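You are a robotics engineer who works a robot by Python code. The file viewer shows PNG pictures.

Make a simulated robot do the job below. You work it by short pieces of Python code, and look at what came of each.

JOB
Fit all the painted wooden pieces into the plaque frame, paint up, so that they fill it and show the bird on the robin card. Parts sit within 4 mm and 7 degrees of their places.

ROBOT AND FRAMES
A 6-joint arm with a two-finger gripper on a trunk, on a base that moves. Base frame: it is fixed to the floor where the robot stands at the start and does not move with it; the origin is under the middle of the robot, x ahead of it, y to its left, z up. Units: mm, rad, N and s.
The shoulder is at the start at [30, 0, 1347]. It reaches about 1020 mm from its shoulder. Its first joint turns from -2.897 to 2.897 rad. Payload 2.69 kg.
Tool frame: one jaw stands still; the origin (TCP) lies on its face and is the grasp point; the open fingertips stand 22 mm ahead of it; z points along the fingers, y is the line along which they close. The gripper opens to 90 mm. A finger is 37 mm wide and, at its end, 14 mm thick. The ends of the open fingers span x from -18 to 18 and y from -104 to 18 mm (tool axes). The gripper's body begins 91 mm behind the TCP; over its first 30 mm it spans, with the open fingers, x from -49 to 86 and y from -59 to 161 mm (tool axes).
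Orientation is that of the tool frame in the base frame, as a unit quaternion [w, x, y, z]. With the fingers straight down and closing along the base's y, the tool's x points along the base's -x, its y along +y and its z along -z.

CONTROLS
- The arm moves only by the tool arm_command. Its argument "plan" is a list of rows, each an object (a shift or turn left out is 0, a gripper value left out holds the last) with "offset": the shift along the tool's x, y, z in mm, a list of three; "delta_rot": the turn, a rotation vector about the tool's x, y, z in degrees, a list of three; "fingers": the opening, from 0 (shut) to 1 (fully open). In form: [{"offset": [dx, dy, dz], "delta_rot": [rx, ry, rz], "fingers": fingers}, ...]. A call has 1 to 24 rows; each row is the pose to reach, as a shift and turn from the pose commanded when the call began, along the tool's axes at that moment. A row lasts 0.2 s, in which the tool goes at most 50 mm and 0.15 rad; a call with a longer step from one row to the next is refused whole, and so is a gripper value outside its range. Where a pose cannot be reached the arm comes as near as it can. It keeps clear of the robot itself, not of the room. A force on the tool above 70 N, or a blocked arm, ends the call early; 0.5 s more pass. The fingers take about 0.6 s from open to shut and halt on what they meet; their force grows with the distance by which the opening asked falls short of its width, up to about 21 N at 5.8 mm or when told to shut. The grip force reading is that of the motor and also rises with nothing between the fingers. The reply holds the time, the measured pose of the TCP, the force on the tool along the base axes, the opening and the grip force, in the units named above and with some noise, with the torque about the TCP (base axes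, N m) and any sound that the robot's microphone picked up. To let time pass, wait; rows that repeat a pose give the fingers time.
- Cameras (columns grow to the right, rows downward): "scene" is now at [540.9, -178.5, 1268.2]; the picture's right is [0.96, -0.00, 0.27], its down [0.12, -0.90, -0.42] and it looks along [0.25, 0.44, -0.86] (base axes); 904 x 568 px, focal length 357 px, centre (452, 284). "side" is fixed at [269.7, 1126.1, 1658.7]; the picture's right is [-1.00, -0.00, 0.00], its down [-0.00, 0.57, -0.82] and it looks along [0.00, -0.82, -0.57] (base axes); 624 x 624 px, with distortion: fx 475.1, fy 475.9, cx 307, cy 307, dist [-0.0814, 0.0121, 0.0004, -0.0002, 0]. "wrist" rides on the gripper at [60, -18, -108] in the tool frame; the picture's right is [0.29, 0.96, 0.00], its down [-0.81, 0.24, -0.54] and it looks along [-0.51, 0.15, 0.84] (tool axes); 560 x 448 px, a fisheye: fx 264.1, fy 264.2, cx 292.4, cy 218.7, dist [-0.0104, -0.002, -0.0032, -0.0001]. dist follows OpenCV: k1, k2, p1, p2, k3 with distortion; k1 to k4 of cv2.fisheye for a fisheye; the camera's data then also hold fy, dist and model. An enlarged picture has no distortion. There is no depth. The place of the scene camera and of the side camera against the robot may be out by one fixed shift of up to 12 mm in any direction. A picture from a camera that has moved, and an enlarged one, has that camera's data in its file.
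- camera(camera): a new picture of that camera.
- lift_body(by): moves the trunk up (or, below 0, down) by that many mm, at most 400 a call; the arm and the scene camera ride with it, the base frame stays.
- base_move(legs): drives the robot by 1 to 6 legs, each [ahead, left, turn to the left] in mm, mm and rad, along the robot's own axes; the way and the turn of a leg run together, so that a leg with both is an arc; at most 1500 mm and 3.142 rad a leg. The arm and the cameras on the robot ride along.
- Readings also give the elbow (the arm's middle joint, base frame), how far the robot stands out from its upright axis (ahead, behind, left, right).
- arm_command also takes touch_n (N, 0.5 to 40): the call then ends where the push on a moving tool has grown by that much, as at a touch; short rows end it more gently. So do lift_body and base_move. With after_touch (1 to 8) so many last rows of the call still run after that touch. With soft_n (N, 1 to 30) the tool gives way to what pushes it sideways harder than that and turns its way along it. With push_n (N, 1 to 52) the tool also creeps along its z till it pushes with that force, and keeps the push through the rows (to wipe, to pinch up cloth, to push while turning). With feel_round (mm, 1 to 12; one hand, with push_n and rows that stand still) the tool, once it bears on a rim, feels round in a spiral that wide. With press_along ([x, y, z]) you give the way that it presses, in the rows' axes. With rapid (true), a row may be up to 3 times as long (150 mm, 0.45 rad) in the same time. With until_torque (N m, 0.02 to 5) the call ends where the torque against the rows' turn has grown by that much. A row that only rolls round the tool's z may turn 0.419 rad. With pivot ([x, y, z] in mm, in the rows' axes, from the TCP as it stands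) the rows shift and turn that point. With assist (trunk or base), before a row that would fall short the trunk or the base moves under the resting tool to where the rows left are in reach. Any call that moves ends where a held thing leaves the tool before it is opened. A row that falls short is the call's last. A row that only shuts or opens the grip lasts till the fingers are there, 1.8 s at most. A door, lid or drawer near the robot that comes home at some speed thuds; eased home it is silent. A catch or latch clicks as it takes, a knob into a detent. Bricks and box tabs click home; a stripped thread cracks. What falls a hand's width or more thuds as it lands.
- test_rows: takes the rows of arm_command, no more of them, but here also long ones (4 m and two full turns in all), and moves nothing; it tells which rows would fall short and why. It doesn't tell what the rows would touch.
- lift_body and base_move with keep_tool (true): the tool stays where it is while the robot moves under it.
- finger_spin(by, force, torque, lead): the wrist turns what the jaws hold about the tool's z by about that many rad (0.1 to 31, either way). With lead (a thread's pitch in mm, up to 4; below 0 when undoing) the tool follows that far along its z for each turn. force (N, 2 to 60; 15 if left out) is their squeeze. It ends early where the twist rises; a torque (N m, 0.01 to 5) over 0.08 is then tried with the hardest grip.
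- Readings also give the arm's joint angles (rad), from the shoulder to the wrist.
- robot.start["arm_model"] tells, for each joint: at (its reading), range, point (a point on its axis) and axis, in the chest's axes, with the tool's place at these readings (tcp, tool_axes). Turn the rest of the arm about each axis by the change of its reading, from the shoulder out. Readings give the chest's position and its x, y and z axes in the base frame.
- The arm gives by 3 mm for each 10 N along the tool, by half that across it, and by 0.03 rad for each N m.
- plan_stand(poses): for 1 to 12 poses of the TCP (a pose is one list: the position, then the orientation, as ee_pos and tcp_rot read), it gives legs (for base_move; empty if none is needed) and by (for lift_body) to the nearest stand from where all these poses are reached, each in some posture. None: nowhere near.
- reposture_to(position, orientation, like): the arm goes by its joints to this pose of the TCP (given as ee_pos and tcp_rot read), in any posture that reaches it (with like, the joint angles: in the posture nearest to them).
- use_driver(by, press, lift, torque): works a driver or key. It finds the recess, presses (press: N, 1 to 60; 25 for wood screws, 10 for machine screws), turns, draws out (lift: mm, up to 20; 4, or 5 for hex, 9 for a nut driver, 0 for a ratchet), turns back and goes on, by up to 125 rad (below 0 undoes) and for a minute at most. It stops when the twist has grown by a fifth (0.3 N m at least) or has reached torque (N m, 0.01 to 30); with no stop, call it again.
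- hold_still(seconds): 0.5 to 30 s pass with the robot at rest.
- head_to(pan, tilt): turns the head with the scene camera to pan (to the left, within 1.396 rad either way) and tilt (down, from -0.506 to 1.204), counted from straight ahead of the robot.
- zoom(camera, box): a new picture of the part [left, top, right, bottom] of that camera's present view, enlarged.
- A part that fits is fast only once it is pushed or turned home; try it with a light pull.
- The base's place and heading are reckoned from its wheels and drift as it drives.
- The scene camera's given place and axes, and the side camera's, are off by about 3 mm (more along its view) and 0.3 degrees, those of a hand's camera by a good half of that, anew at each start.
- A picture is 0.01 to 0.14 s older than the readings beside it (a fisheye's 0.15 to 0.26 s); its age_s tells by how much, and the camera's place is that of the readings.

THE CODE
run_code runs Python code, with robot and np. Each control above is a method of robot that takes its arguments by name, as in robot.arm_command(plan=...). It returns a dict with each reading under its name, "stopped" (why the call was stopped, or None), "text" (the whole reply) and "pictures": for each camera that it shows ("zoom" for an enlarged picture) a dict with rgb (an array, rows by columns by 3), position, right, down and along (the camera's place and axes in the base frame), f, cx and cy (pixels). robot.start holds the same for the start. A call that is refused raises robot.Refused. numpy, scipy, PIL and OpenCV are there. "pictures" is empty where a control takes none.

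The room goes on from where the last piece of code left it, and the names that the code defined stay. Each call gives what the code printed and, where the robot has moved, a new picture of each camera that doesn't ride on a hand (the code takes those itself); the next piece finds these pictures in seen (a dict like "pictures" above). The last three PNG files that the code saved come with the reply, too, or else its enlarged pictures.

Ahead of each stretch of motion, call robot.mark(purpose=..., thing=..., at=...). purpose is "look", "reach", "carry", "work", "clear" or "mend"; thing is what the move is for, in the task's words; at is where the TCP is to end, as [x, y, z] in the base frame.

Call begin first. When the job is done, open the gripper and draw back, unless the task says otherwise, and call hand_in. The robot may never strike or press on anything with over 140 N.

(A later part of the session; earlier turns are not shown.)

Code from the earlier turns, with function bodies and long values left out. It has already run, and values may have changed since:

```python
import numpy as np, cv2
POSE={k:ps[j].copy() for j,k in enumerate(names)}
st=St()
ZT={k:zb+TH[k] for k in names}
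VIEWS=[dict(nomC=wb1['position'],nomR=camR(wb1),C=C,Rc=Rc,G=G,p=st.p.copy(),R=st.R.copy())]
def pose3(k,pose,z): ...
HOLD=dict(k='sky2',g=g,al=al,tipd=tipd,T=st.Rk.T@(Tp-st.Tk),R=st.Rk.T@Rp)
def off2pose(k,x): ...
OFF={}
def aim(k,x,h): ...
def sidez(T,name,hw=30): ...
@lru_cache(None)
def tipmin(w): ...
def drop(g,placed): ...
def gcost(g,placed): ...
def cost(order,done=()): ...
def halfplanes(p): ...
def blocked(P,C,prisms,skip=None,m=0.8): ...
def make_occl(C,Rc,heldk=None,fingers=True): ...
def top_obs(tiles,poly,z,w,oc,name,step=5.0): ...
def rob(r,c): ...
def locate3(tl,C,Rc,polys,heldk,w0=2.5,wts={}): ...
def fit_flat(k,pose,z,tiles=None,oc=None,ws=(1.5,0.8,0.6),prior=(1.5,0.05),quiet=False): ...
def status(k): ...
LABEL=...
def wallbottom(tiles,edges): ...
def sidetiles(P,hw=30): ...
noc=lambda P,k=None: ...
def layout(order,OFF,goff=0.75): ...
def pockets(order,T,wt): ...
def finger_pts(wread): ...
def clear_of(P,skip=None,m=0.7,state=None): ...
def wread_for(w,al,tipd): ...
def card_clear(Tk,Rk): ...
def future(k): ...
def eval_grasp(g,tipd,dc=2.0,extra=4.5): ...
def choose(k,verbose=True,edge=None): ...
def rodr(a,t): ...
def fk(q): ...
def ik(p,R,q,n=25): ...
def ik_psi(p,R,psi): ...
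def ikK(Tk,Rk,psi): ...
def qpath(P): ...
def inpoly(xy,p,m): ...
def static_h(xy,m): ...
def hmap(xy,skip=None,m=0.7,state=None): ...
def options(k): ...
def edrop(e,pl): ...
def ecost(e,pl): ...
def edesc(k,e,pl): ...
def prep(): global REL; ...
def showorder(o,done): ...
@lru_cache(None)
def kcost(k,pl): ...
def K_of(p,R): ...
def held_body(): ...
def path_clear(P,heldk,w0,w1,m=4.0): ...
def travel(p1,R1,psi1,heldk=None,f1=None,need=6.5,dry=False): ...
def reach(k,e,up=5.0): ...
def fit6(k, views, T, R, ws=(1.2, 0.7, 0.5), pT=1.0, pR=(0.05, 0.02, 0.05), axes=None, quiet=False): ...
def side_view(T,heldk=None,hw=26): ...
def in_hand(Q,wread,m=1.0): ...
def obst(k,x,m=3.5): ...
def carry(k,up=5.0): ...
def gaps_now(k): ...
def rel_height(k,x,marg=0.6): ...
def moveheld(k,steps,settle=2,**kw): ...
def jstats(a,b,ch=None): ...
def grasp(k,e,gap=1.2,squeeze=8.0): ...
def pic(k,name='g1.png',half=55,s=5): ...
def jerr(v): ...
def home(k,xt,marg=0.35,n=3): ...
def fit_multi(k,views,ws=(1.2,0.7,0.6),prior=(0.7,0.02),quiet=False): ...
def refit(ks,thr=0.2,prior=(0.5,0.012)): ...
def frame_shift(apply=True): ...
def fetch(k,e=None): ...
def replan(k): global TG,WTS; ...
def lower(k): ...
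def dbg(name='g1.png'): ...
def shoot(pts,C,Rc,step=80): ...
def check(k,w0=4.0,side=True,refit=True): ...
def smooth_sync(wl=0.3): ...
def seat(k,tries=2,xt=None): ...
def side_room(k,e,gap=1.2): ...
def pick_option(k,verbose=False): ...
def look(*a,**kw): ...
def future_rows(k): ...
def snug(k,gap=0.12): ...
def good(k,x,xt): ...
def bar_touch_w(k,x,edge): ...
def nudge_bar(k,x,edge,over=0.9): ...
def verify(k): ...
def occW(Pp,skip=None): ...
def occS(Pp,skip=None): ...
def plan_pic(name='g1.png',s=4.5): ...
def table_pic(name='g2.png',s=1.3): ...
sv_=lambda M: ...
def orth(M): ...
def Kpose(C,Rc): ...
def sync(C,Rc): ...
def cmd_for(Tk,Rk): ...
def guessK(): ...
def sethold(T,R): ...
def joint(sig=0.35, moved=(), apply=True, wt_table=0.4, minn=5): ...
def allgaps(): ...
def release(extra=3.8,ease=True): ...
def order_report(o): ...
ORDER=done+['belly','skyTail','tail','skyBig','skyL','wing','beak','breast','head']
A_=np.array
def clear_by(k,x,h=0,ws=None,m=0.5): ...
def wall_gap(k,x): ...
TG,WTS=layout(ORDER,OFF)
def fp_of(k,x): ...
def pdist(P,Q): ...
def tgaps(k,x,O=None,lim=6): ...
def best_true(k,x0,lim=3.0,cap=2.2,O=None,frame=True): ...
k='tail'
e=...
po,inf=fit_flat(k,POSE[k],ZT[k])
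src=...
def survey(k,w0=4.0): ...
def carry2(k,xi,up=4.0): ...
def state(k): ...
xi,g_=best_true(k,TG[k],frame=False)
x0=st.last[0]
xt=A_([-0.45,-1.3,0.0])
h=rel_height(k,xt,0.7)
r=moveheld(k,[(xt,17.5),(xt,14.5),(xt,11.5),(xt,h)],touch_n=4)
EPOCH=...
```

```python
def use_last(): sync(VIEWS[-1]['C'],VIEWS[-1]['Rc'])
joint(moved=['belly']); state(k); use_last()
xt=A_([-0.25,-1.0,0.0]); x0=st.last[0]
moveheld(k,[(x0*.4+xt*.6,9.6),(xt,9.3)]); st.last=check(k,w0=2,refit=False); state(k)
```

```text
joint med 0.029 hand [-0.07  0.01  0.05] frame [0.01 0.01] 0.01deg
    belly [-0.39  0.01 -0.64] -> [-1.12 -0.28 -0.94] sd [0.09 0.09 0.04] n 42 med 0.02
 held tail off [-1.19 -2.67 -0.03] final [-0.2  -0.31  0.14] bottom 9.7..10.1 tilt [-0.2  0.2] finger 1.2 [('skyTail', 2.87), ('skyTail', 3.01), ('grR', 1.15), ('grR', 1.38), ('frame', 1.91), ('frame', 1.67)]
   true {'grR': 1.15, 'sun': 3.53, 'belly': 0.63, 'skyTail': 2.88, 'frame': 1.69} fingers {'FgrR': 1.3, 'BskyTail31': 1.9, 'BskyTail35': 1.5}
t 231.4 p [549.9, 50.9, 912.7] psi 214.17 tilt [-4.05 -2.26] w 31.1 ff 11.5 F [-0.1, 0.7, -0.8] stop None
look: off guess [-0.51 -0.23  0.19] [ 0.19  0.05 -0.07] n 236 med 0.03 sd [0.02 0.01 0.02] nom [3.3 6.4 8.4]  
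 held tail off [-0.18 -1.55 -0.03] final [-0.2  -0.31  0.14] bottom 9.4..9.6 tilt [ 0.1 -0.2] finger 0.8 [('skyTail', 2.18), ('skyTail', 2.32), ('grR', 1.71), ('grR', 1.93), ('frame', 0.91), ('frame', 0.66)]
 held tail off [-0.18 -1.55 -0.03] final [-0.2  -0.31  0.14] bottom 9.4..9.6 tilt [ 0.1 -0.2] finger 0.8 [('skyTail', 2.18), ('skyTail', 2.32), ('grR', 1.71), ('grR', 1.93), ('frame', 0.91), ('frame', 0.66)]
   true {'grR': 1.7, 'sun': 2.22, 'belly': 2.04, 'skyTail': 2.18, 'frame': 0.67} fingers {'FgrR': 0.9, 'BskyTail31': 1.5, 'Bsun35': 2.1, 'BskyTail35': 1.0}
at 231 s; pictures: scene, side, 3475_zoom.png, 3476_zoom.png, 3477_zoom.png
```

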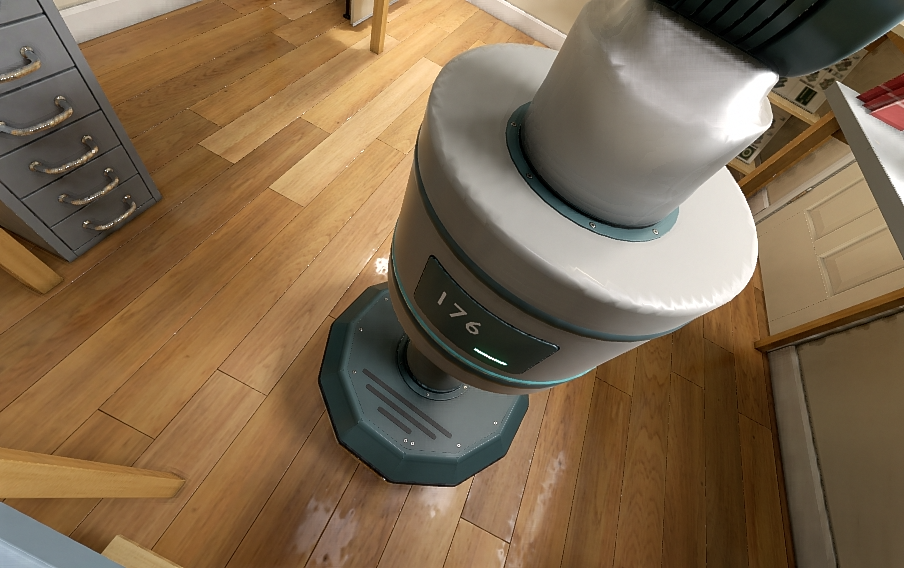

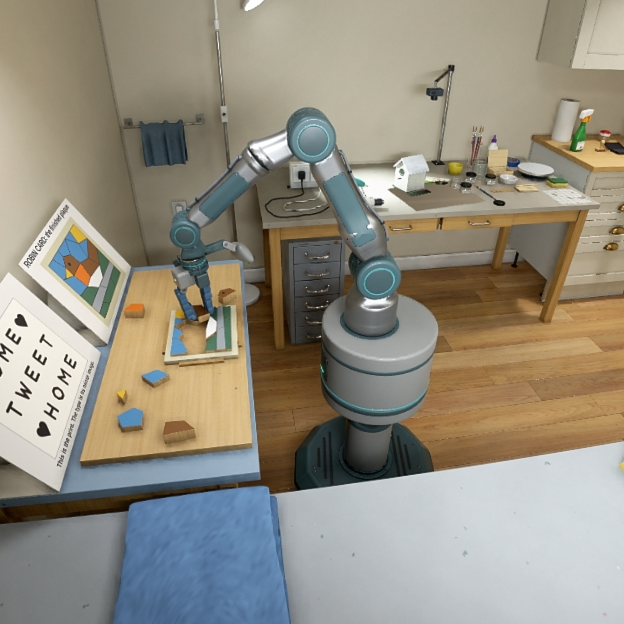

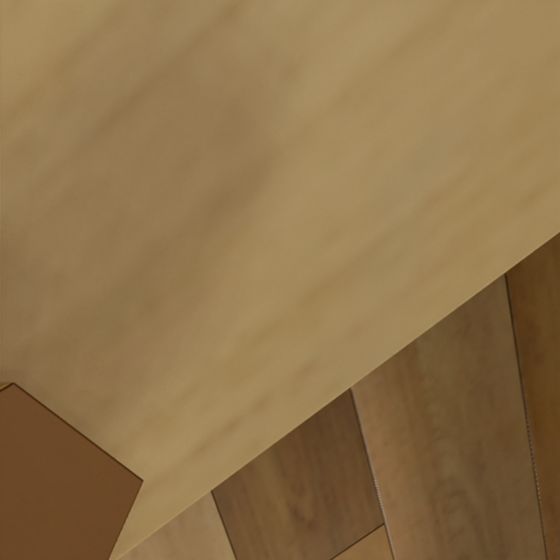

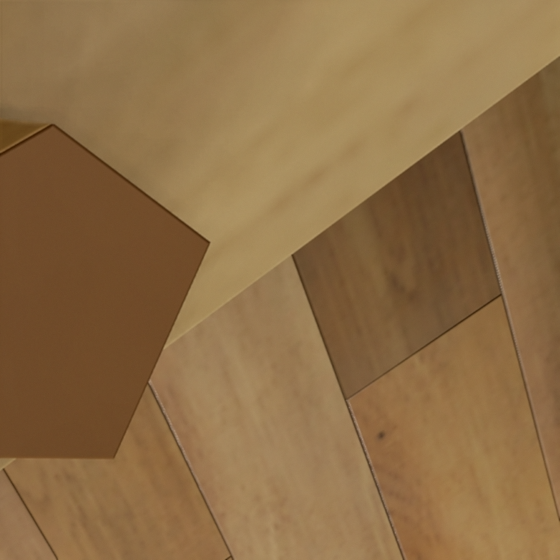

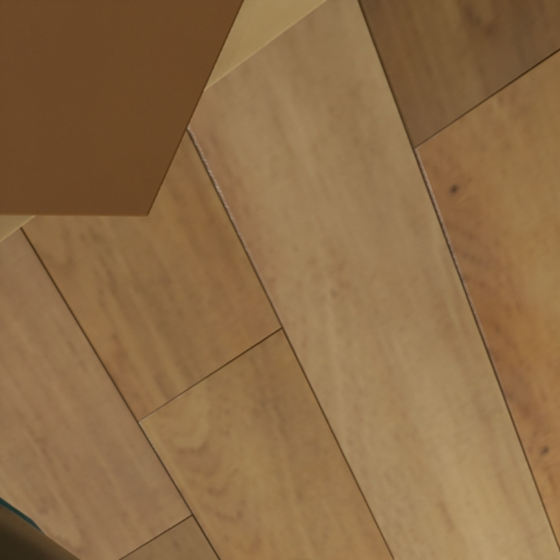

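```python
print(release(4.2)); pic(k,'g3.png'); print(tgaps(k,OFF[k]))
T,R=pose3(k,POSE[k],ZT[k]); sidez(T,'g2.png',26)
TG,WTS=layout(ORDER,OFF); print(pockets(ORDER,TG,WTS))
```

```text
t 232.6 p [550.0, 50.6, 912.5] psi 214.18 tilt [-4.25 -2.15] w 35.2 ff 0.1 F [0.0, -0.4, 0.3] stop None
look: off guess [-0.73 -0.02  0.1 ] [-0.   -0.02 -0.06] n 246 med 0.03 sd [0.02 0.01 0.02] nom [3.2 6.5 8.3]  
  fit tail d [0.12 0.64] 1.32deg sd [0.03 0.03] 0.06 {'w0': (7, -0.11), 'w1': (4, 0.07), 'w2': (6, -0.28), 'w3': (15, 0.01)}
joint med 0.029 hand [-0.03 -0.    0.03] frame [ 0.01 -0.  ] 0.01deg
  placed tail off [-0.81 -1.38  0.66] target [-0.2  -0.31  0.14] gaps [('skyTail', 2.31), ('skyTail', 1.19), ('grR', 1.45), ('grR', 2.69), ('frame', 1.46), ('frame', 1.9)]
  shift on release [-0.64  0.16  0.69]
  lie: dz -0.10 tilt [0.2 0.9] med 0.04 n 53
True
{'grR': 1.46, 'sun': 1.72, 'belly': 1.93, 'skyTail': 1.17, 'frame': 1.47}
{'skyL': np.float64(1.18), 'wing': np.float64(1.22), 'head': np.float64(0.58)}
at 233 s; pictures: scene, side, g3.png, g2.png
```

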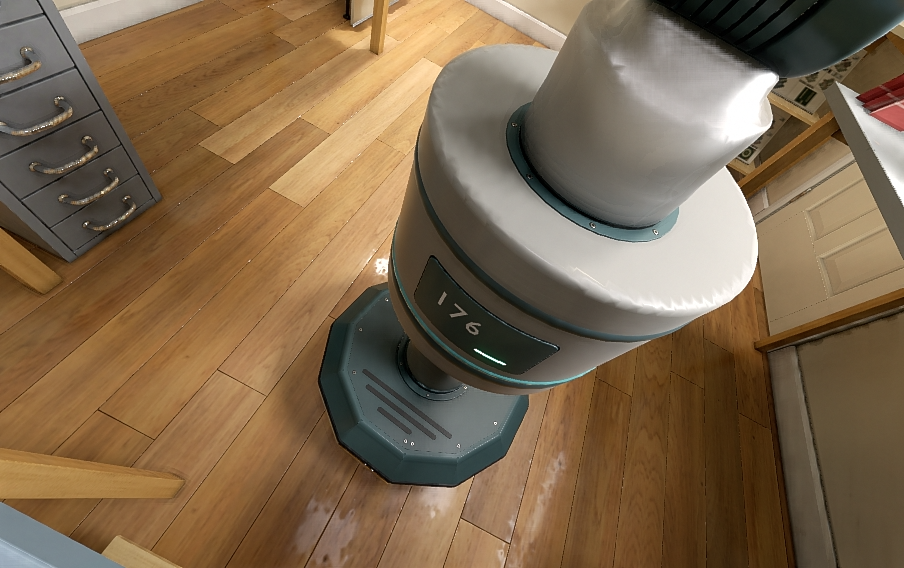

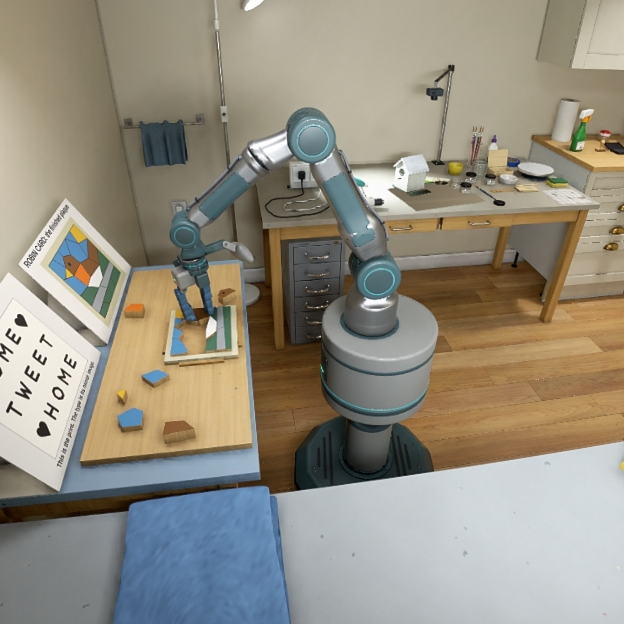

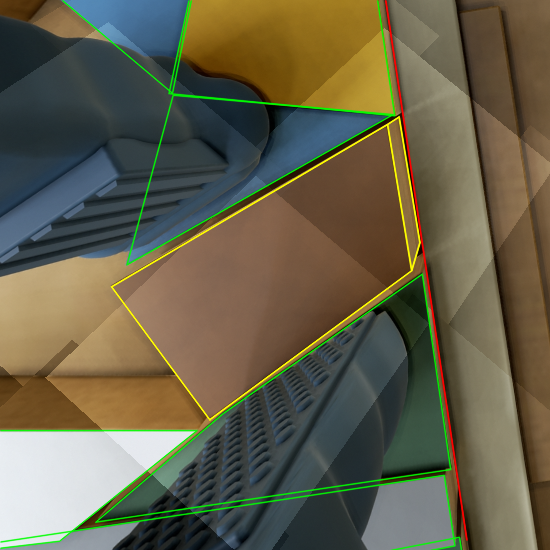

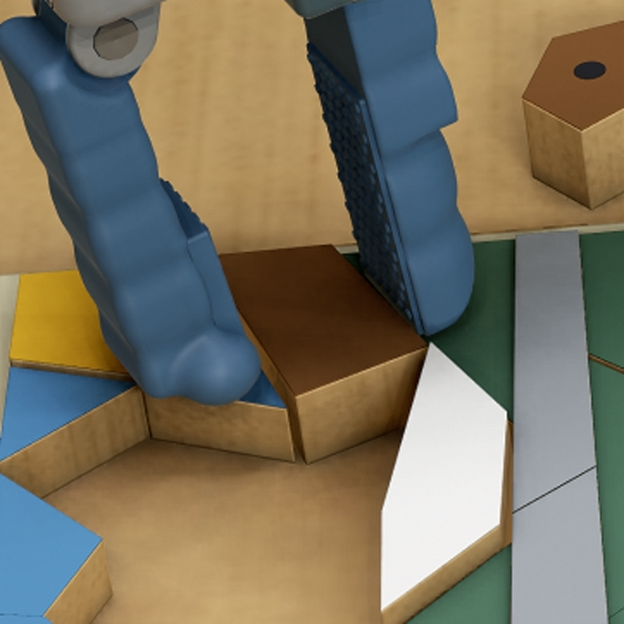

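```python
k='skyBig'; e=pick_option(k,True); print(replan(k),TG[k],e['dr']); xi,g_=best_true(k,A_([0,-1.0,0]),lim=3.0); print(xi,g_)
print({j:OFF[j].round(2).tolist() for j in ('sky3','skyTri','sun','skyTail','tail','sky2','skyTL')})
for x in ((0.5,0.3,0),(1.3,0.6,0)): print(tgaps(k,A_(x)))
```

```text
skyBig: e4 vert0 s22 w54.1 xc-4 com-6 marg10 tip5.5 lean11 pick3.3 card89 drop6.0 psi 100>-40  room 5 cost 7.5
skyBig: e4 vert0 s20 w54.1 xc-2 com-4 marg12 tip5.5 lean11 pick3.3 card87 drop7.2 psi 100>-40  room 5 cost 8.0
skyBig: e4 vert0 s24 w54.1 xc-6 com-8 marg8 tip5.5 lean11 pick3.3 card90 drop6.0 psi 100>-40  room 5 cost 8.0
skyBig: e4 vert0 s22 w54.1 xc-4 com-6 marg10 tip7.5 lean10 pick3.4 card87 drop8.0 psi 100>-40  room 5 cost 8.6
skyBig: e4 vert0 s18 w54.1 xc-0 com-2 marg14 tip5.5 lean11 pick3.3 card85 drop8.0 psi 100>-40  room 5 cost 8.7
skyBig: e4 vert0 s16 w54.1 xc2 com-0 marg12 tip5.5 lean11 pick3.3 card83 drop8.0 psi 100>-40  room 5 cost 8.7
(array([-2.84237187, -3.01931809, -0.07252071]), np.float64(1.97)) [0.46508904 0.03402886 0.02818387] {'': np.float64(-1.9699255644029563), 'sky3': np.float64(6.030074435597044), 'skyTri': np.float64(6.030074435597044), 'sun': np.float64(5.687046358946418), 'head': np.float64(21.25470491873557), 'breast': np.float64(23.25470491873557), 'wing': np.float64(24.296333639353747)}
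[-3.02125347 -3.27724707 -0.07207901] {'skyTri': 4.87, 'sun': 5.32, 'sky3': 2.06, 'skyTail': 2.05, 'tail': 2.28, 'frame': 4.11}
{'sky3': [-0.64, 0.74, -0.07], 'skyTri': [0.25, -0.3, 0.14], 'sun': [0.16, -0.09, -0.17], 'skyTail': [0.2, 0.27, 0.12], 'tail': [-0.81, -1.38, 0.66], 'sky2': [-0.47, -0.03, 0.15], 'skyTL': [-0.19, 0.3, 0.06]}
{'skyTri': -0.08, 'sun': 0.35, 'sky3': 1.61, 'skyTail': 0.3, 'tail': 2.42, 'frame': 0.52}
{'skyTri': -0.88, 'sun': -0.32, 'sky3': 1.91, 'skyTail': -0.31, 'tail': 2.4, 'frame': 0.22}
at 233 s; pictures: none, as the robot has not moved
```

```python
reach(k,e); survey(k); grasp(k,e); pic(k,'g1.png')
carry2(k,xi); st.last=check(k); joint(); state(k); pic(k,'g2.png')
```

```text
travel rows 17 rapid False dpsi -114 zc+16 clear 7.9 card 97 q6min 0.93 lim 0.63
t 236.5 p [636.9, 448.7, 915.8] psi 99.97 tilt [-2.61 11.44] w 56.9 ff 0.0 F [0.2, 0.1, 0.3] stop None
look: off guess [-1.75 -2.21 -1.92] [-0.14  0.85 -0.06] n 89 med 0.07 sd [0.03 0.03 0.04] nom [5.6 4.2 7.3]  
  flat skyBig d [ 0.02 -0.09] -0.09deg sd [0.02 0.02] 0.07 {0: (9, 0.04), 1: (5, -0.03), 2: (9, 0.06), 3: (8, 0.01), 4: (9, 0.03)}
t 238.8 p [637.0, 451.3, 901.4] psi 100.11 tilt [-1.21 11.23] w 52.8 ff 11.4 F [-0.6, 0.6, 0.2] stop None
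  expected w 53.2
look: off guess [1.29 0.27 1.7 ] [ 0.11 -0.42  0.01] n 46 med 0.02 sd [0.04 0.05 0.16] nom [6.  3.4 7.3]  
  K err [-1.31  0.38 -1.66] dz 1.70
  flat skyBig d [0.65 0.53] 0.01deg sd [0.02 0.03] 0.10 {0: (9, 0.13), 1: (5, -0.09), 2: (9, 0.05), 3: (8, 0.06)}
  fit6 skyBig d [ 0.2   0.08 -0.33] [ 0.5 -0.1  0.3] sd [0.06 0.03 0.12] [0.2 0.1 0.1] {'w0': (9, 0.03), 'w1': (5, -0.02), 'w2': (9, 0.01), 'w3': (8, -0.01), 'wb0': (9, -0.07), 'wb1': (5, -0.05), 's0': (7, 0.01), 's1': (2, 0.09)}
  in K [[19.9, 1.6, 16.6], [20.1, -37.4, 8.4], [-1.9, -51.5, 5.5], [-35.2, -31.4, 9.9], [-19.8, 1.3, 16.8]]
 insert at [-3.02 -3.28 -0.07] hover 24.0
travel rows 20 rapid False dpsi -140 zc+34 clear 11.7 card 91 q6min 0.76 lim 0.31
t 243.3 p [607.7, 104.2, 932.8] psi -40.06 tilt [ 8.96 -7.64] w 52.8 ff 11.6 F [-0.5, 0.4, 0.7] stop None
look: off guess [-0.86  2.92  1.96] [ 0.62 -0.31 -0.04] n 283 med 0.08 sd [0.02 0.02 0.03] nom [ 1.7  3.  10.6] {'head': (22, 0.3), 'grR': (7, 0.23)} 
  fit6 skyBig d [-0.06 -0.    0.24] [ 0.3 -0.1  0. ] sd [0.05 0.03 0.11] [0.2 0.1 0.1] {'w0': (8, -0.03), 'w1': (5, -0.01), 'w2': (9, 0.02), 'w3': (8, -0.0), 'wb0': (9, 0.11), 'wb1': (5, -0.03), 's0': (9, 0.57), 's1': (1, 0.38)}
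 held skyBig off [-6.36 -3.59 -0.1 ] final [0.47 0.03 0.03] bottom 25.4..26.1 tilt [-0.  -0.7] finger 19.2 [('sky3', 0.07), ('sky3', 0.12), ('skyTri', 7.89), ('skyTri', 7.57), ('skyTail', 5.21), ('skyTail', 4.93)]
joint med 0.037 hand [-0.17  0.05 -0.1 ] frame [-0.14 -0.23] 0.06deg
    skyTL [-0.19  0.3   0.06] -> [-0.4   0.11  0.08] sd [0.05 0.06 0.09] n 27 med 0.04
    sky2 [-0.47 -0.03  0.15] -> [-0.71 -0.15  0.13] sd [0.06 0.05 0.1 ] n 23 med 0.04
    sky3 [-0.64  0.74 -0.07] -> [-0.9   0.52 -0.11] sd [0.08 0.04 0.07] n 28 med 0.03
    tail [-0.81 -1.38  0.66] -> [-0.96 -1.13  0.49] sd [0.1  0.07 0.09] n 20 med 0.04
    grL [ 0.24 -1.34 -0.15] -> [-0.13 -1.37 -0.22] sd [0.06 0.07 0.1 ] n 22 med 0.01
    brL [-0.29 -1.32 -0.06] -> [-0.73 -1.28  0.05] sd [0.07 0.12 0.12] n 18 med 0.07
    brR [-0.6  -1.42 -0.03] -> [-0.88 -1.38 -0.03] sd [0.13 0.05 0.05] n 34 med 0.05
 held skyBig off [-6.54 -3.63 -0.07] final [0.47 0.03 0.03] bottom 25.3..25.9 tilt [ 0.  -0.6] finger 19.1 [('sky3', 0.03), ('sky3', -0.03), ('skyTri', 8.02), ('skyTri', 7.76), ('skyTail', 5.33), ('skyTail', 5.1)]
   true {'sky3': -0.01, 'skyTail': 5.12, 'tail': 5.04, 'frame': 4.46} fingers {}
at 243 s; pictures: scene, side, g1.png, g2.png
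```

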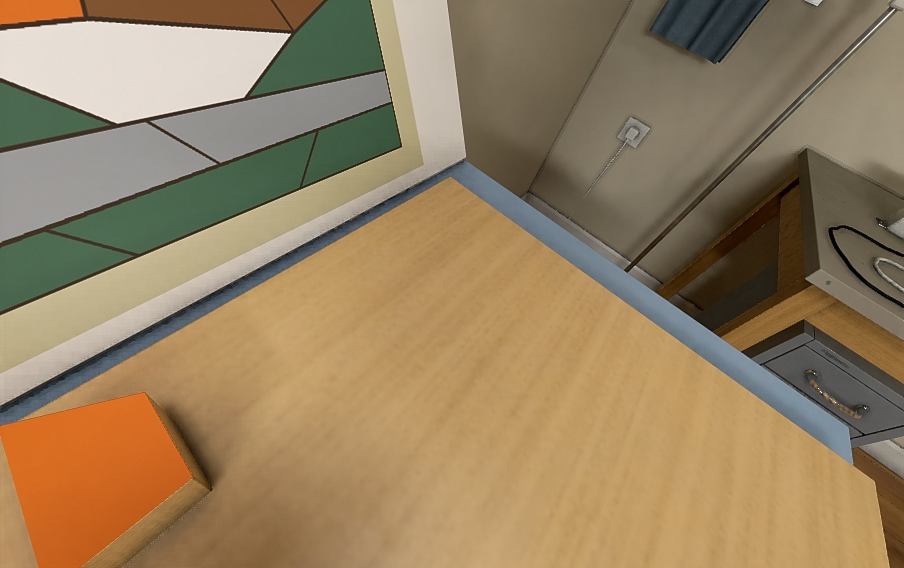

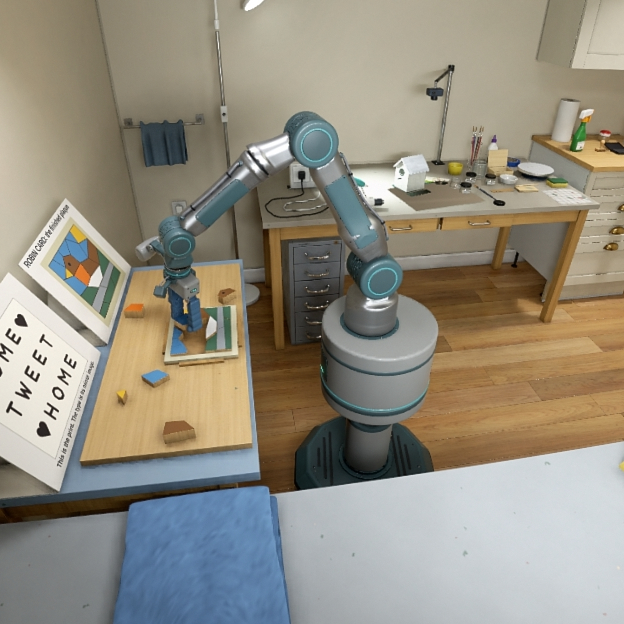

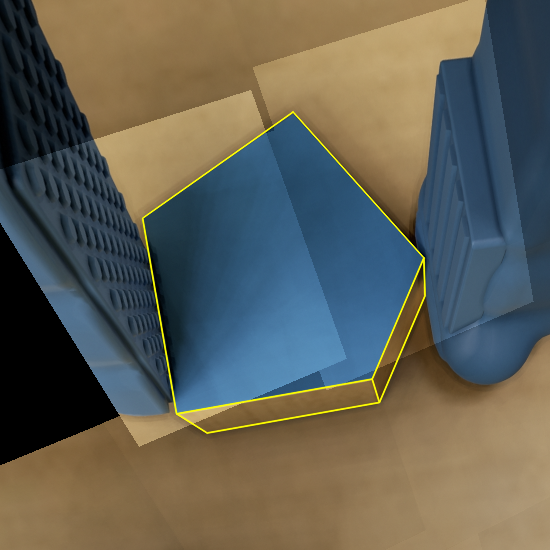

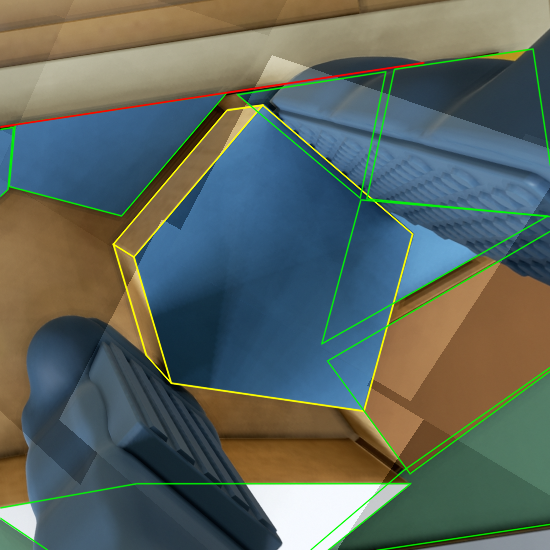

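```python
for x in ((-3,-3.3,0),(-4,-4.5,0),(-4.5,-5.5,0),(-5,-6.5,0),(0,-0.5,0),(1.2,0.5,0)):
    print(x,tgaps(k,A_(x,float)),clear_by(k,x,0))
```

```text
(-3, -3.3, 0) {'skyTri': 4.93, 'sun': 5.28, 'sky3': 2.01, 'skyTail': 2.06, 'tail': 1.91, 'frame': 4.12} {'FskyTri': -1.1, 'Fsun': -3.0, 'Bbelly57': -6.8}
(-4, -4.5, 0) {'sky3': 2.26, 'skyTail': 2.49, 'tail': 2.33, 'frame': 5.32} {'FskyTri': -1.1, 'Fsun': 0.5, 'Bbelly53': -7.5, 'Bbelly57': -6.8}
(-4.5, -5.5, 0) {'sky3': 2.69, 'skyTail': 2.54, 'tail': 2.38} {'FskyTri': -1.1, 'Fsun': 0.5, 'Bbelly53': -7.5, 'Bbelly57': -6.8}
(-5, -6.5, 0) {'sky3': 3.11, 'skyTail': 2.6, 'tail': 2.43} {'FskyTri': -1.1, 'Fsun': 0.5, 'Bbelly53': -7.5, 'Bbelly57': -6.8}
(0, -0.5, 0) {'skyTri': 0.82, 'sun': 1.18, 'sky3': 1.85, 'skyTail': 0.44, 'tail': 1.42, 'frame': 1.32} {'FskyTri': -2.7, 'Fsun': -3.0}
(1.2, 0.5, 0) {'skyTri': -0.74, 'sun': -0.26, 'sky3': 1.89, 'skyTail': -0.25, 'tail': 1.91, 'frame': 0.32} {'FskyTri': -3.6, 'Fsun': -4.6}
at 243 s; pictures: none, as the robot has not moved
```

```python
x0=st.last[0]; xi=A_([-4.4,-4.3,0])
r=moveheld(k,[(x0*.3+xi*.7,24),(xi,21),(xi,17),(xi,13),(A_([-3.2,-2.8,0]),10),(A_([-1.6,-1.3,0]),8.8)],touch_n=4)
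if r['stopped']: EPOCH+=1
st.last=check(k,w0=2.5,refit=True); use_last(); state(k); pic(k,'g2.png')
```

```text
t 245.2 p [609.2, 99.8, 915.5] psi -39.83 tilt [ 8.95 -8.39] w 52.8 ff 11.7 F [0.5, -0.3, -0.2] stop None
look: off guess [-0.26 -0.59 -0.26] [-0.26  0.12  0.02] n 285 med 0.04 sd [0.01 0.02 0.02] nom [3.8 2.8 8. ]  
  frame shift [-0.4   0.15] 0.16deg sd [0.08 0.04] med 0.036
  refit med 0.050
  fit6 skyBig d [-0.04 -0.01  0.17] [0.2 0.  0. ] sd [0.06 0.03 0.11] [0.2 0.1 0.1] {'w0': (8, -0.0), 'w1': (5, -0.01), 'w2': (9, 0.02), 'w3': (8, -0.02), 'wb1': (5, -0.08), 's0': (9, 0.06), 's1': (1, -0.05)}
 held skyBig off [-0.97 -1.67  0.02] final [0.47 0.03 0.03] bottom 8.4..8.6 tilt [0.1 0.1] finger 1.6 [('sky3', 2.25), ('sky3', 2.08), ('skyTri', 2.49), ('skyTri', 2.34), ('skyTail', 0.98), ('skyTail', 0.86)]
 held skyBig off [-0.97 -1.67  0.02] final [0.47 0.03 0.03] bottom 8.4..8.6 tilt [0.1 0.1] finger 1.6 [('sky3', 2.25), ('sky3', 2.08), ('skyTri', 2.49), ('skyTri', 2.34), ('skyTail', 0.98), ('skyTail', 0.86)]
   true {'skyTri': 2.35, 'sun': 2.67, 'sky3': 2.09, 'skyTail': 0.86, 'tail': 0.75, 'frame': 2.49} fingers {'Bbelly57': 1.7}
at 245 s; pictures: scene, side, g2.png
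```

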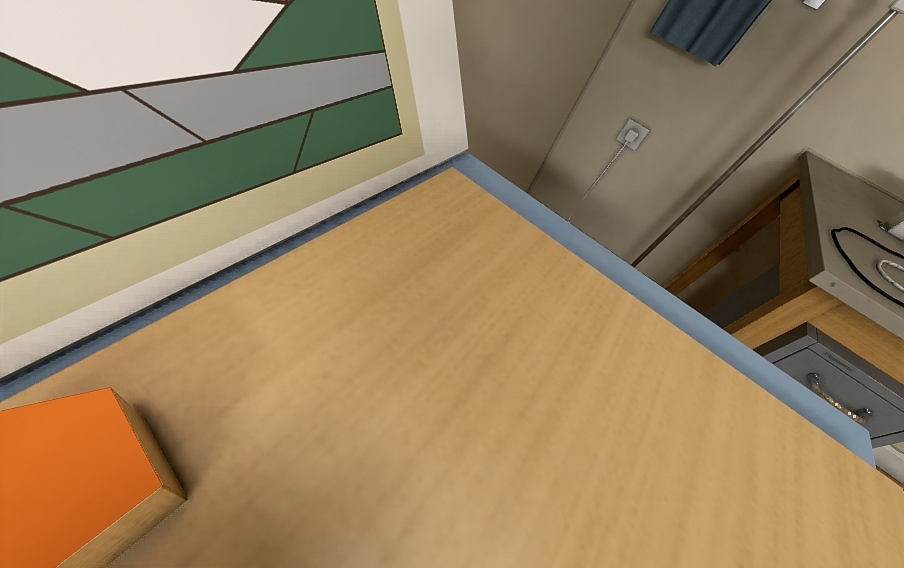

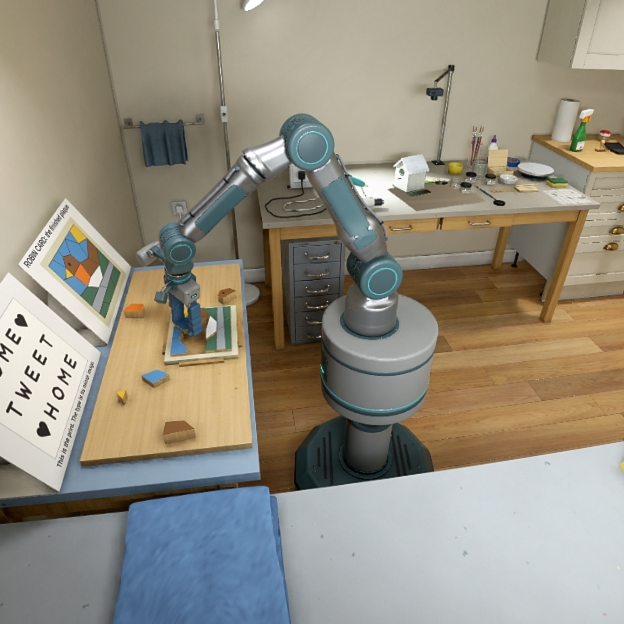

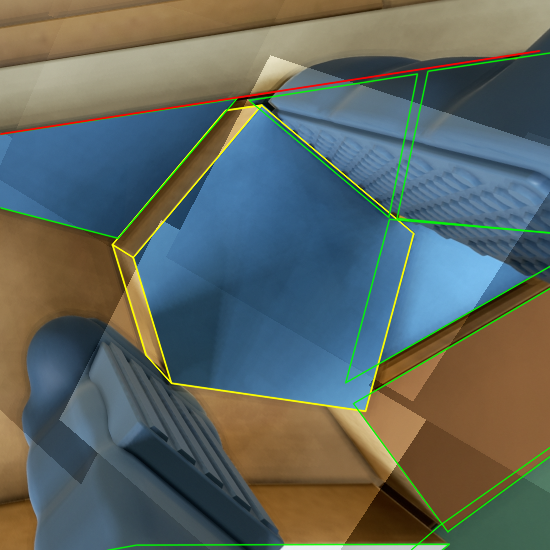

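```python
x0=st.last[0]; xt=A_([1.6,0.7,0.0]); print(clear_by(k,xt,0))
moveheld(k,[(x0*.55+xt*.45,8.0),(x0*.15+xt*.85,6.6),(xt,5.8)]); st.last=check(k,w0=2,refit=False); joint(moved=['skyTri','skyTail']); use_last(); state(k); pic(k,'g2.png')
```

```text
{'FskyTri': -3.7, 'Fsun': -4.6}
t 246.3 p [611.3, 97.2, 913.8] psi -39.99 tilt [ 9.11 -7.95] w 52.8 ff 11.0 F [-1.9, 1.4, 0.6] stop None
look: off guess [-0.03 -0.26  0.8 ] [ 0.22 -0.26  0.05] n 292 med 0.04 sd [0.01 0.02 0.02] nom [2.7 3.  7.7] {'skyTail': (4, 0.62), 'breast': (21, 0.38)} 
 held skyBig off [1.76 0.78 0.03] final [0.47 0.03 0.03] bottom 6.4..6.7 tilt [-0.3 -0.2] finger 1.9 [('sky3', 2.2), ('sky3', 2.03), ('skyTri', -1.18), ('skyTri', -1.32), ('skyTail', -0.52), ('skyTail', -0.64)]
joint med 0.036 hand [-0.15  0.24 -0.01] frame [-0.17  0.12] 0.08deg
    skyTail [0.2  0.27 0.12] -> [ 0.42 -0.32 -0.07] sd [1.41 0.53 0.16] n 8 med 0.00
 held skyBig off [1.73 0.79 0.03] final [0.47 0.03 0.03] bottom 6.3..6.7 tilt [-0.3 -0.2] finger 1.9 [('sky3', 2.21), ('sky3', 2.04), ('skyTri', -1.16), ('skyTri', -1.31), ('skyTail', -0.22), ('skyTail', -0.11)]
   true {'skyTri': -1.31, 'sun': -0.65, 'sky3': 2.04, 'skyTail': -0.22, 'tail': 1.89, 'frame': 0.03} fingers {'Fsun': 1.9}
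at 246 s; pictures: scene, side, g2.png
```

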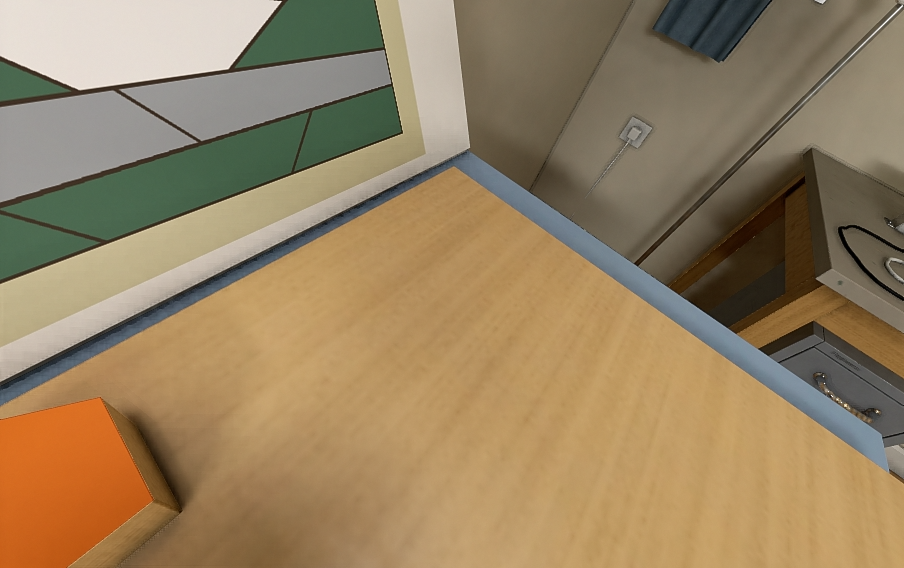

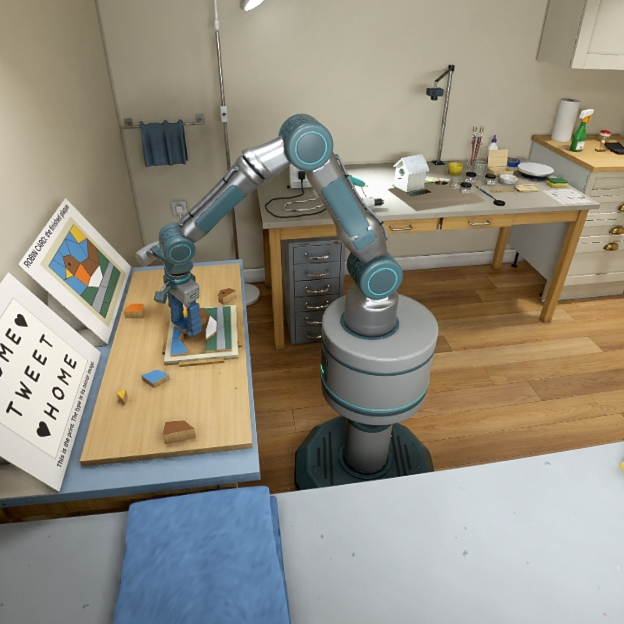

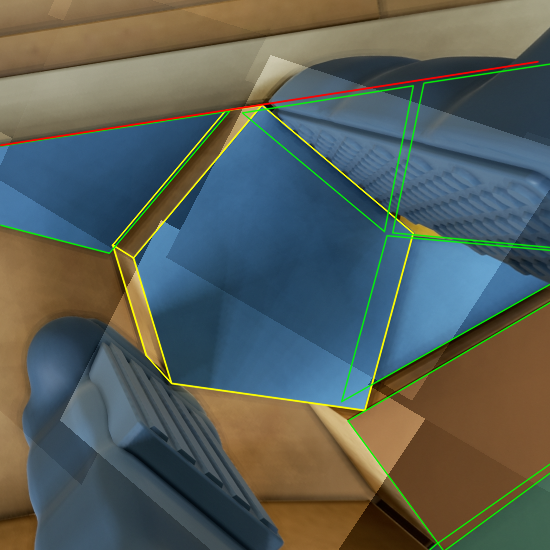

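```python
for j,x in (('skyTri',(1.2,0.7,0)),('sun',(0.5,0.4,-0.05)),('skyTail',(0.8,0.0,0))):
    OFF[j]=A_(x,float); POSE[j]=off2pose(j,OFF[j])
print(release(4.2)); joint(moved=['skyTri','sun','skyTail']); pic(k,'g3.png'); print(tgaps(k,OFF[k]))
TG,WTS=layout(ORDER,OFF); print(pockets(ORDER,TG,WTS))
```

```text
t 247.5 p [611.7, 96.9, 913.4] psi -39.98 tilt [ 9.01 -8.  ] w 56.7 ff 0.0 F [-0.1, 0.1, -1.1] stop None
look: off guess [ 0.41 -0.31 -0.27] [-0.02  0.07 -0.03] n 306 med 0.04 sd [0.01 0.02 0.02] nom [2.5 3.2 7.9] {'skyTail': (14, 0.22)} 
  fit skyBig d [-2.07  0.77] 0.23deg sd [0.02 0.02] 0.08 {'w0': (9, 0.07), 'w1': (5, 0.03), 'w2': (9, 0.11), 'w3': (8, 0.06), 'w4': (9, 0.07)}
joint med 0.038 hand [ 0.07 -0.05 -0.09] frame [ 0.06 -0.08] -0.02deg
    skyTail [0.8 0.  0. ] -> [ 0.74 -0.2   0.06] sd [0.09 0.08 0.09] n 19 med 0.02
  placed skyBig off [ 0.58 -1.11  0.15] target [0.47 0.03 0.03] gaps [('sky3', 3.0), ('sky3', 2.72), ('skyTri', 2.18), ('skyTri', 2.38), ('skyTail', 0.33), ('skyTail', 0.44)]
  shift on release [-1.15 -1.9   0.13]
  lie: dz 0.25 tilt [ 0.2 -0. ] med 0.02 n 58
True
joint med 0.037 hand [ 0.03  0.   -0.01] frame [ 0.03 -0.02] -0.00deg
{'skyTri': 2.2, 'sun': 1.63, 'sky3': 2.71, 'skyTail': 0.33, 'tail': 0.45, 'frame': 1.91}
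{'skyL': np.float64(1.0), 'wing': np.float64(0.57), 'head': np.float64(0.53)}
at 248 s; pictures: scene, side, g3.png
```

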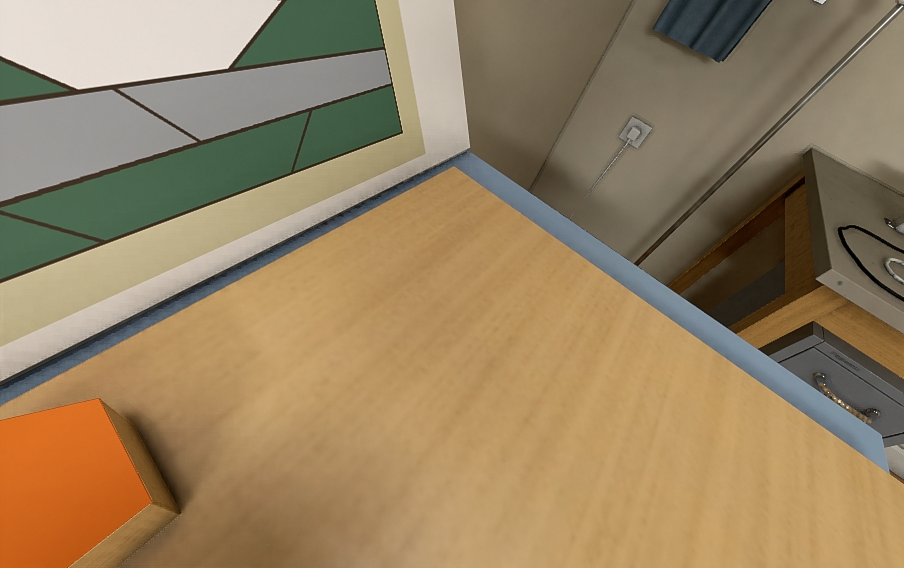

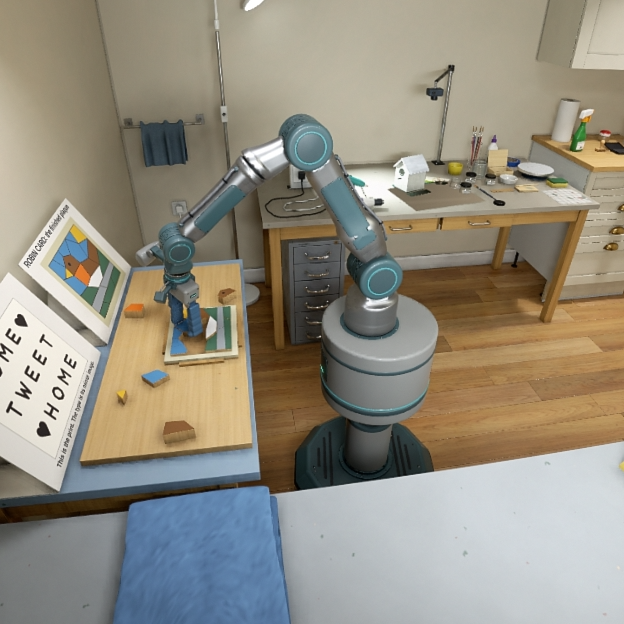

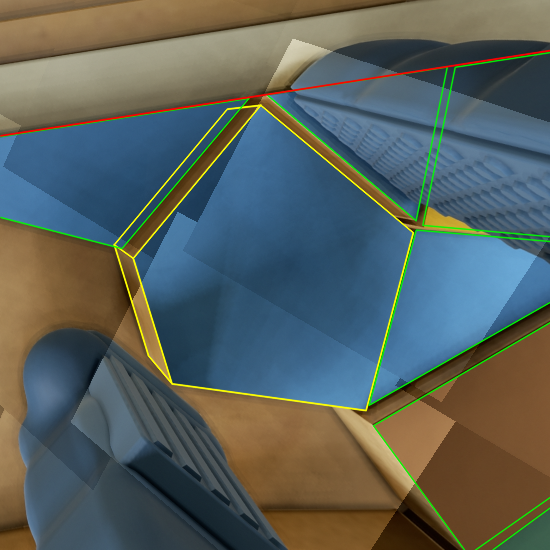

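```python
done=[j for j in ORDER if j in OFF]
for o in (['skyL','wing','beak','breast','head'],['wing','skyL','beak','breast','head'],['wing','skyL','breast','beak','head']):
    print(o); order_report(o)
print(best_true('skyL',A_([0,-0.5,0.]),frame=False))
k='wing'; e=pick_option(k,True); print(e['dr'])
for s in (5,10,15,20,25): print(s,best_true(k,A_([-s,s*0.2,0.]),lim=1.0,cap=3))
plan_pic()
```

```text
['skyL', 'wing', 'beak', 'breast', 'head']
   skyL: e0F side9 s28 w41.1 xc-11 com0 marg3 tip13.5 lean4 pick2.5 card134 drop5.2 psi 234>279  cost 5.4 encl 0.62
   wing: e1 side10 s28 w32.7 xc-11 com0 marg3 tip7.5 lean12 pick14.1 card177 drop2.2 psi 106>182  cost 3.9 encl 0.97
   beak: e1F vert0 s6 w27.3 xc-5 com-5 marg9 tip5.5 lean18 pick7.4 card73 drop0.1 psi 114>99  cost 3.0 encl 2.00
   breast: e1F side3 s20 w34.9 xc11 com0 marg3 tip17 lean0 pick9.0 card49 drop9.5 psi 91>12  cost 9.7 encl 1.55
   head: e1 vert0 s24 w37.0 xc-1 com1 marg13 tip5.5 lean14 pick10.2 card285 drop8.0 psi 139>189  cost 8.4 encl 0.60
 total 30.4
['wing', 'skyL', 'beak', 'breast', 'head']
   wing: e1 side10 s28 w32.7 xc-11 com0 marg3 tip7.5 lean12 pick14.1 card177 drop2.2 psi 106>182  cost 3.9 encl 0.97
   skyL: e0F side9 s28 w41.1 xc-11 com0 marg3 tip13.5 lean4 pick2.5 card134 drop5.2 psi 234>279  cost 5.4 encl 0.62
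   beak: e1F vert0 s6 w27.3 xc-5 com-5 marg9 tip5.5 lean18 pick7.4 card73 drop0.1 psi 114>99  cost 3.0 encl 2.00
   breast: e1F side3 s20 w34.9 xc11 com0 marg3 tip17 lean0 pick9.0 card49 drop9.5 psi 91>12  cost 9.7 encl 1.55
   head: e1 vert0 s24 w37.0 xc-1 com1 marg13 tip5.5 lean14 pick10.2 card285 drop8.0 psi 139>189  cost 8.4 encl 0.60
 total 30.4
['wing', 'skyL', 'breast', 'beak', 'head']
   wing: e1 side10 s28 w32.7 xc-11 com0 marg3 tip7.5 lean12 pick14.1 card177 drop2.2 psi 106>182  cost 3.9 encl 0.97
   skyL: e0F side9 s28 w41.1 xc-11 com0 marg3 tip13.5 lean4 pick2.5 card134 drop5.2 psi 234>279  cost 5.4 encl 0.62
   breast: e3F vert0 s42 w35.3 xc-5 com14 marg5 tip5.5 lean14 pick12.1 card68 drop2.0 psi 268>189  cost 6.3 encl 1.55
   beak: e1 vert0 s18 w27.3 xc-7 com-7 marg7 tip7.5 lean15 pick7.7 card55 drop7.1 psi 294>279  cost 8.1 encl 2.00
   head: e1 vert0 s24 w37.0 xc-1 com1 marg13 tip5.5 lean14 pick10.2 card285 drop8.0 psi 139>189  cost 8.4 encl 0.60
 total 32.0
(array([-2.98979151,  0.36640475,  0.20495325]), {'skyTL': 1.48, 'grL': 1.48, 'belly': 3.08, 'frame': -2.47})
wing: e1 side10 s28 w32.7 xc-11 com0 marg3 tip7.5 lean12 pick14.1 card177 drop2.2 psi 106>182  room 5 cost 3.9
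wing: e3F side10 s16 w32.8 xc-11 com1 marg3 tip7.5 lean12 pick14.2 card172 drop2.2 psi 96>172  room 5 cost 3.9
wing: e3F side10 s14 w32.5 xc-11 com-1 marg3 tip7.5 lean12 pick14.1 card174 drop2.2 psi 96>172  room 5 cost 3.9
wing: e1 side10 s26 w33.0 xc-11 com2 marg3 tip7.5 lean12 pick14.2 card175 drop2.2 psi 106>182  room 5 cost 3.9
wing: e1 side10 s30 w32.3 xc-11 com-2 marg3 tip7.5 lean12 pick14.1 card178 drop2.2 psi 106>182  room 5 cost 4.0
wing: e3F side10 s18 w33.2 xc-11 com3 marg3 tip7.5 lean12 pick14.2 card170 drop2.1 psi 96>172  room 5 cost 4.0
{'': np.float64(-13.822076730592926), 'sky3': np.float64(-30.654652105502237), 'skyBig': np.float64(2.1779232694070743), 'skyTri': np.float64(-30.654652105502237), 'skyTail': np.float64(-6.058832853188278), 'belly': np.float64(1.9765542673244454), 'grR': np.float64(-16.63705234017084)}
5 (array([-6.01284791,  0.55304575, -0.40337296]), {'belly': 0.62, 'tail': 4.03, 'skyBig': 0.61})
10 (array([-11.01358364,   1.65053062,  -0.44625466]), {'belly': 1.07, 'skyBig': 1.06})
15 (array([-16.01185875,   2.75987216,  -0.49465498]), {'belly': 1.53, 'skyBig': 1.52})
20 (array([-21.01491175,   3.89335567,  -0.5201107 ]), {'belly': 1.99, 'skyBig': 1.98})
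25 (array([-26.01203589,   5.03315855,  -0.53846671]), {'belly': 2.44, 'skyBig': 2.44})
at 248 s; pictures: g1.png
```

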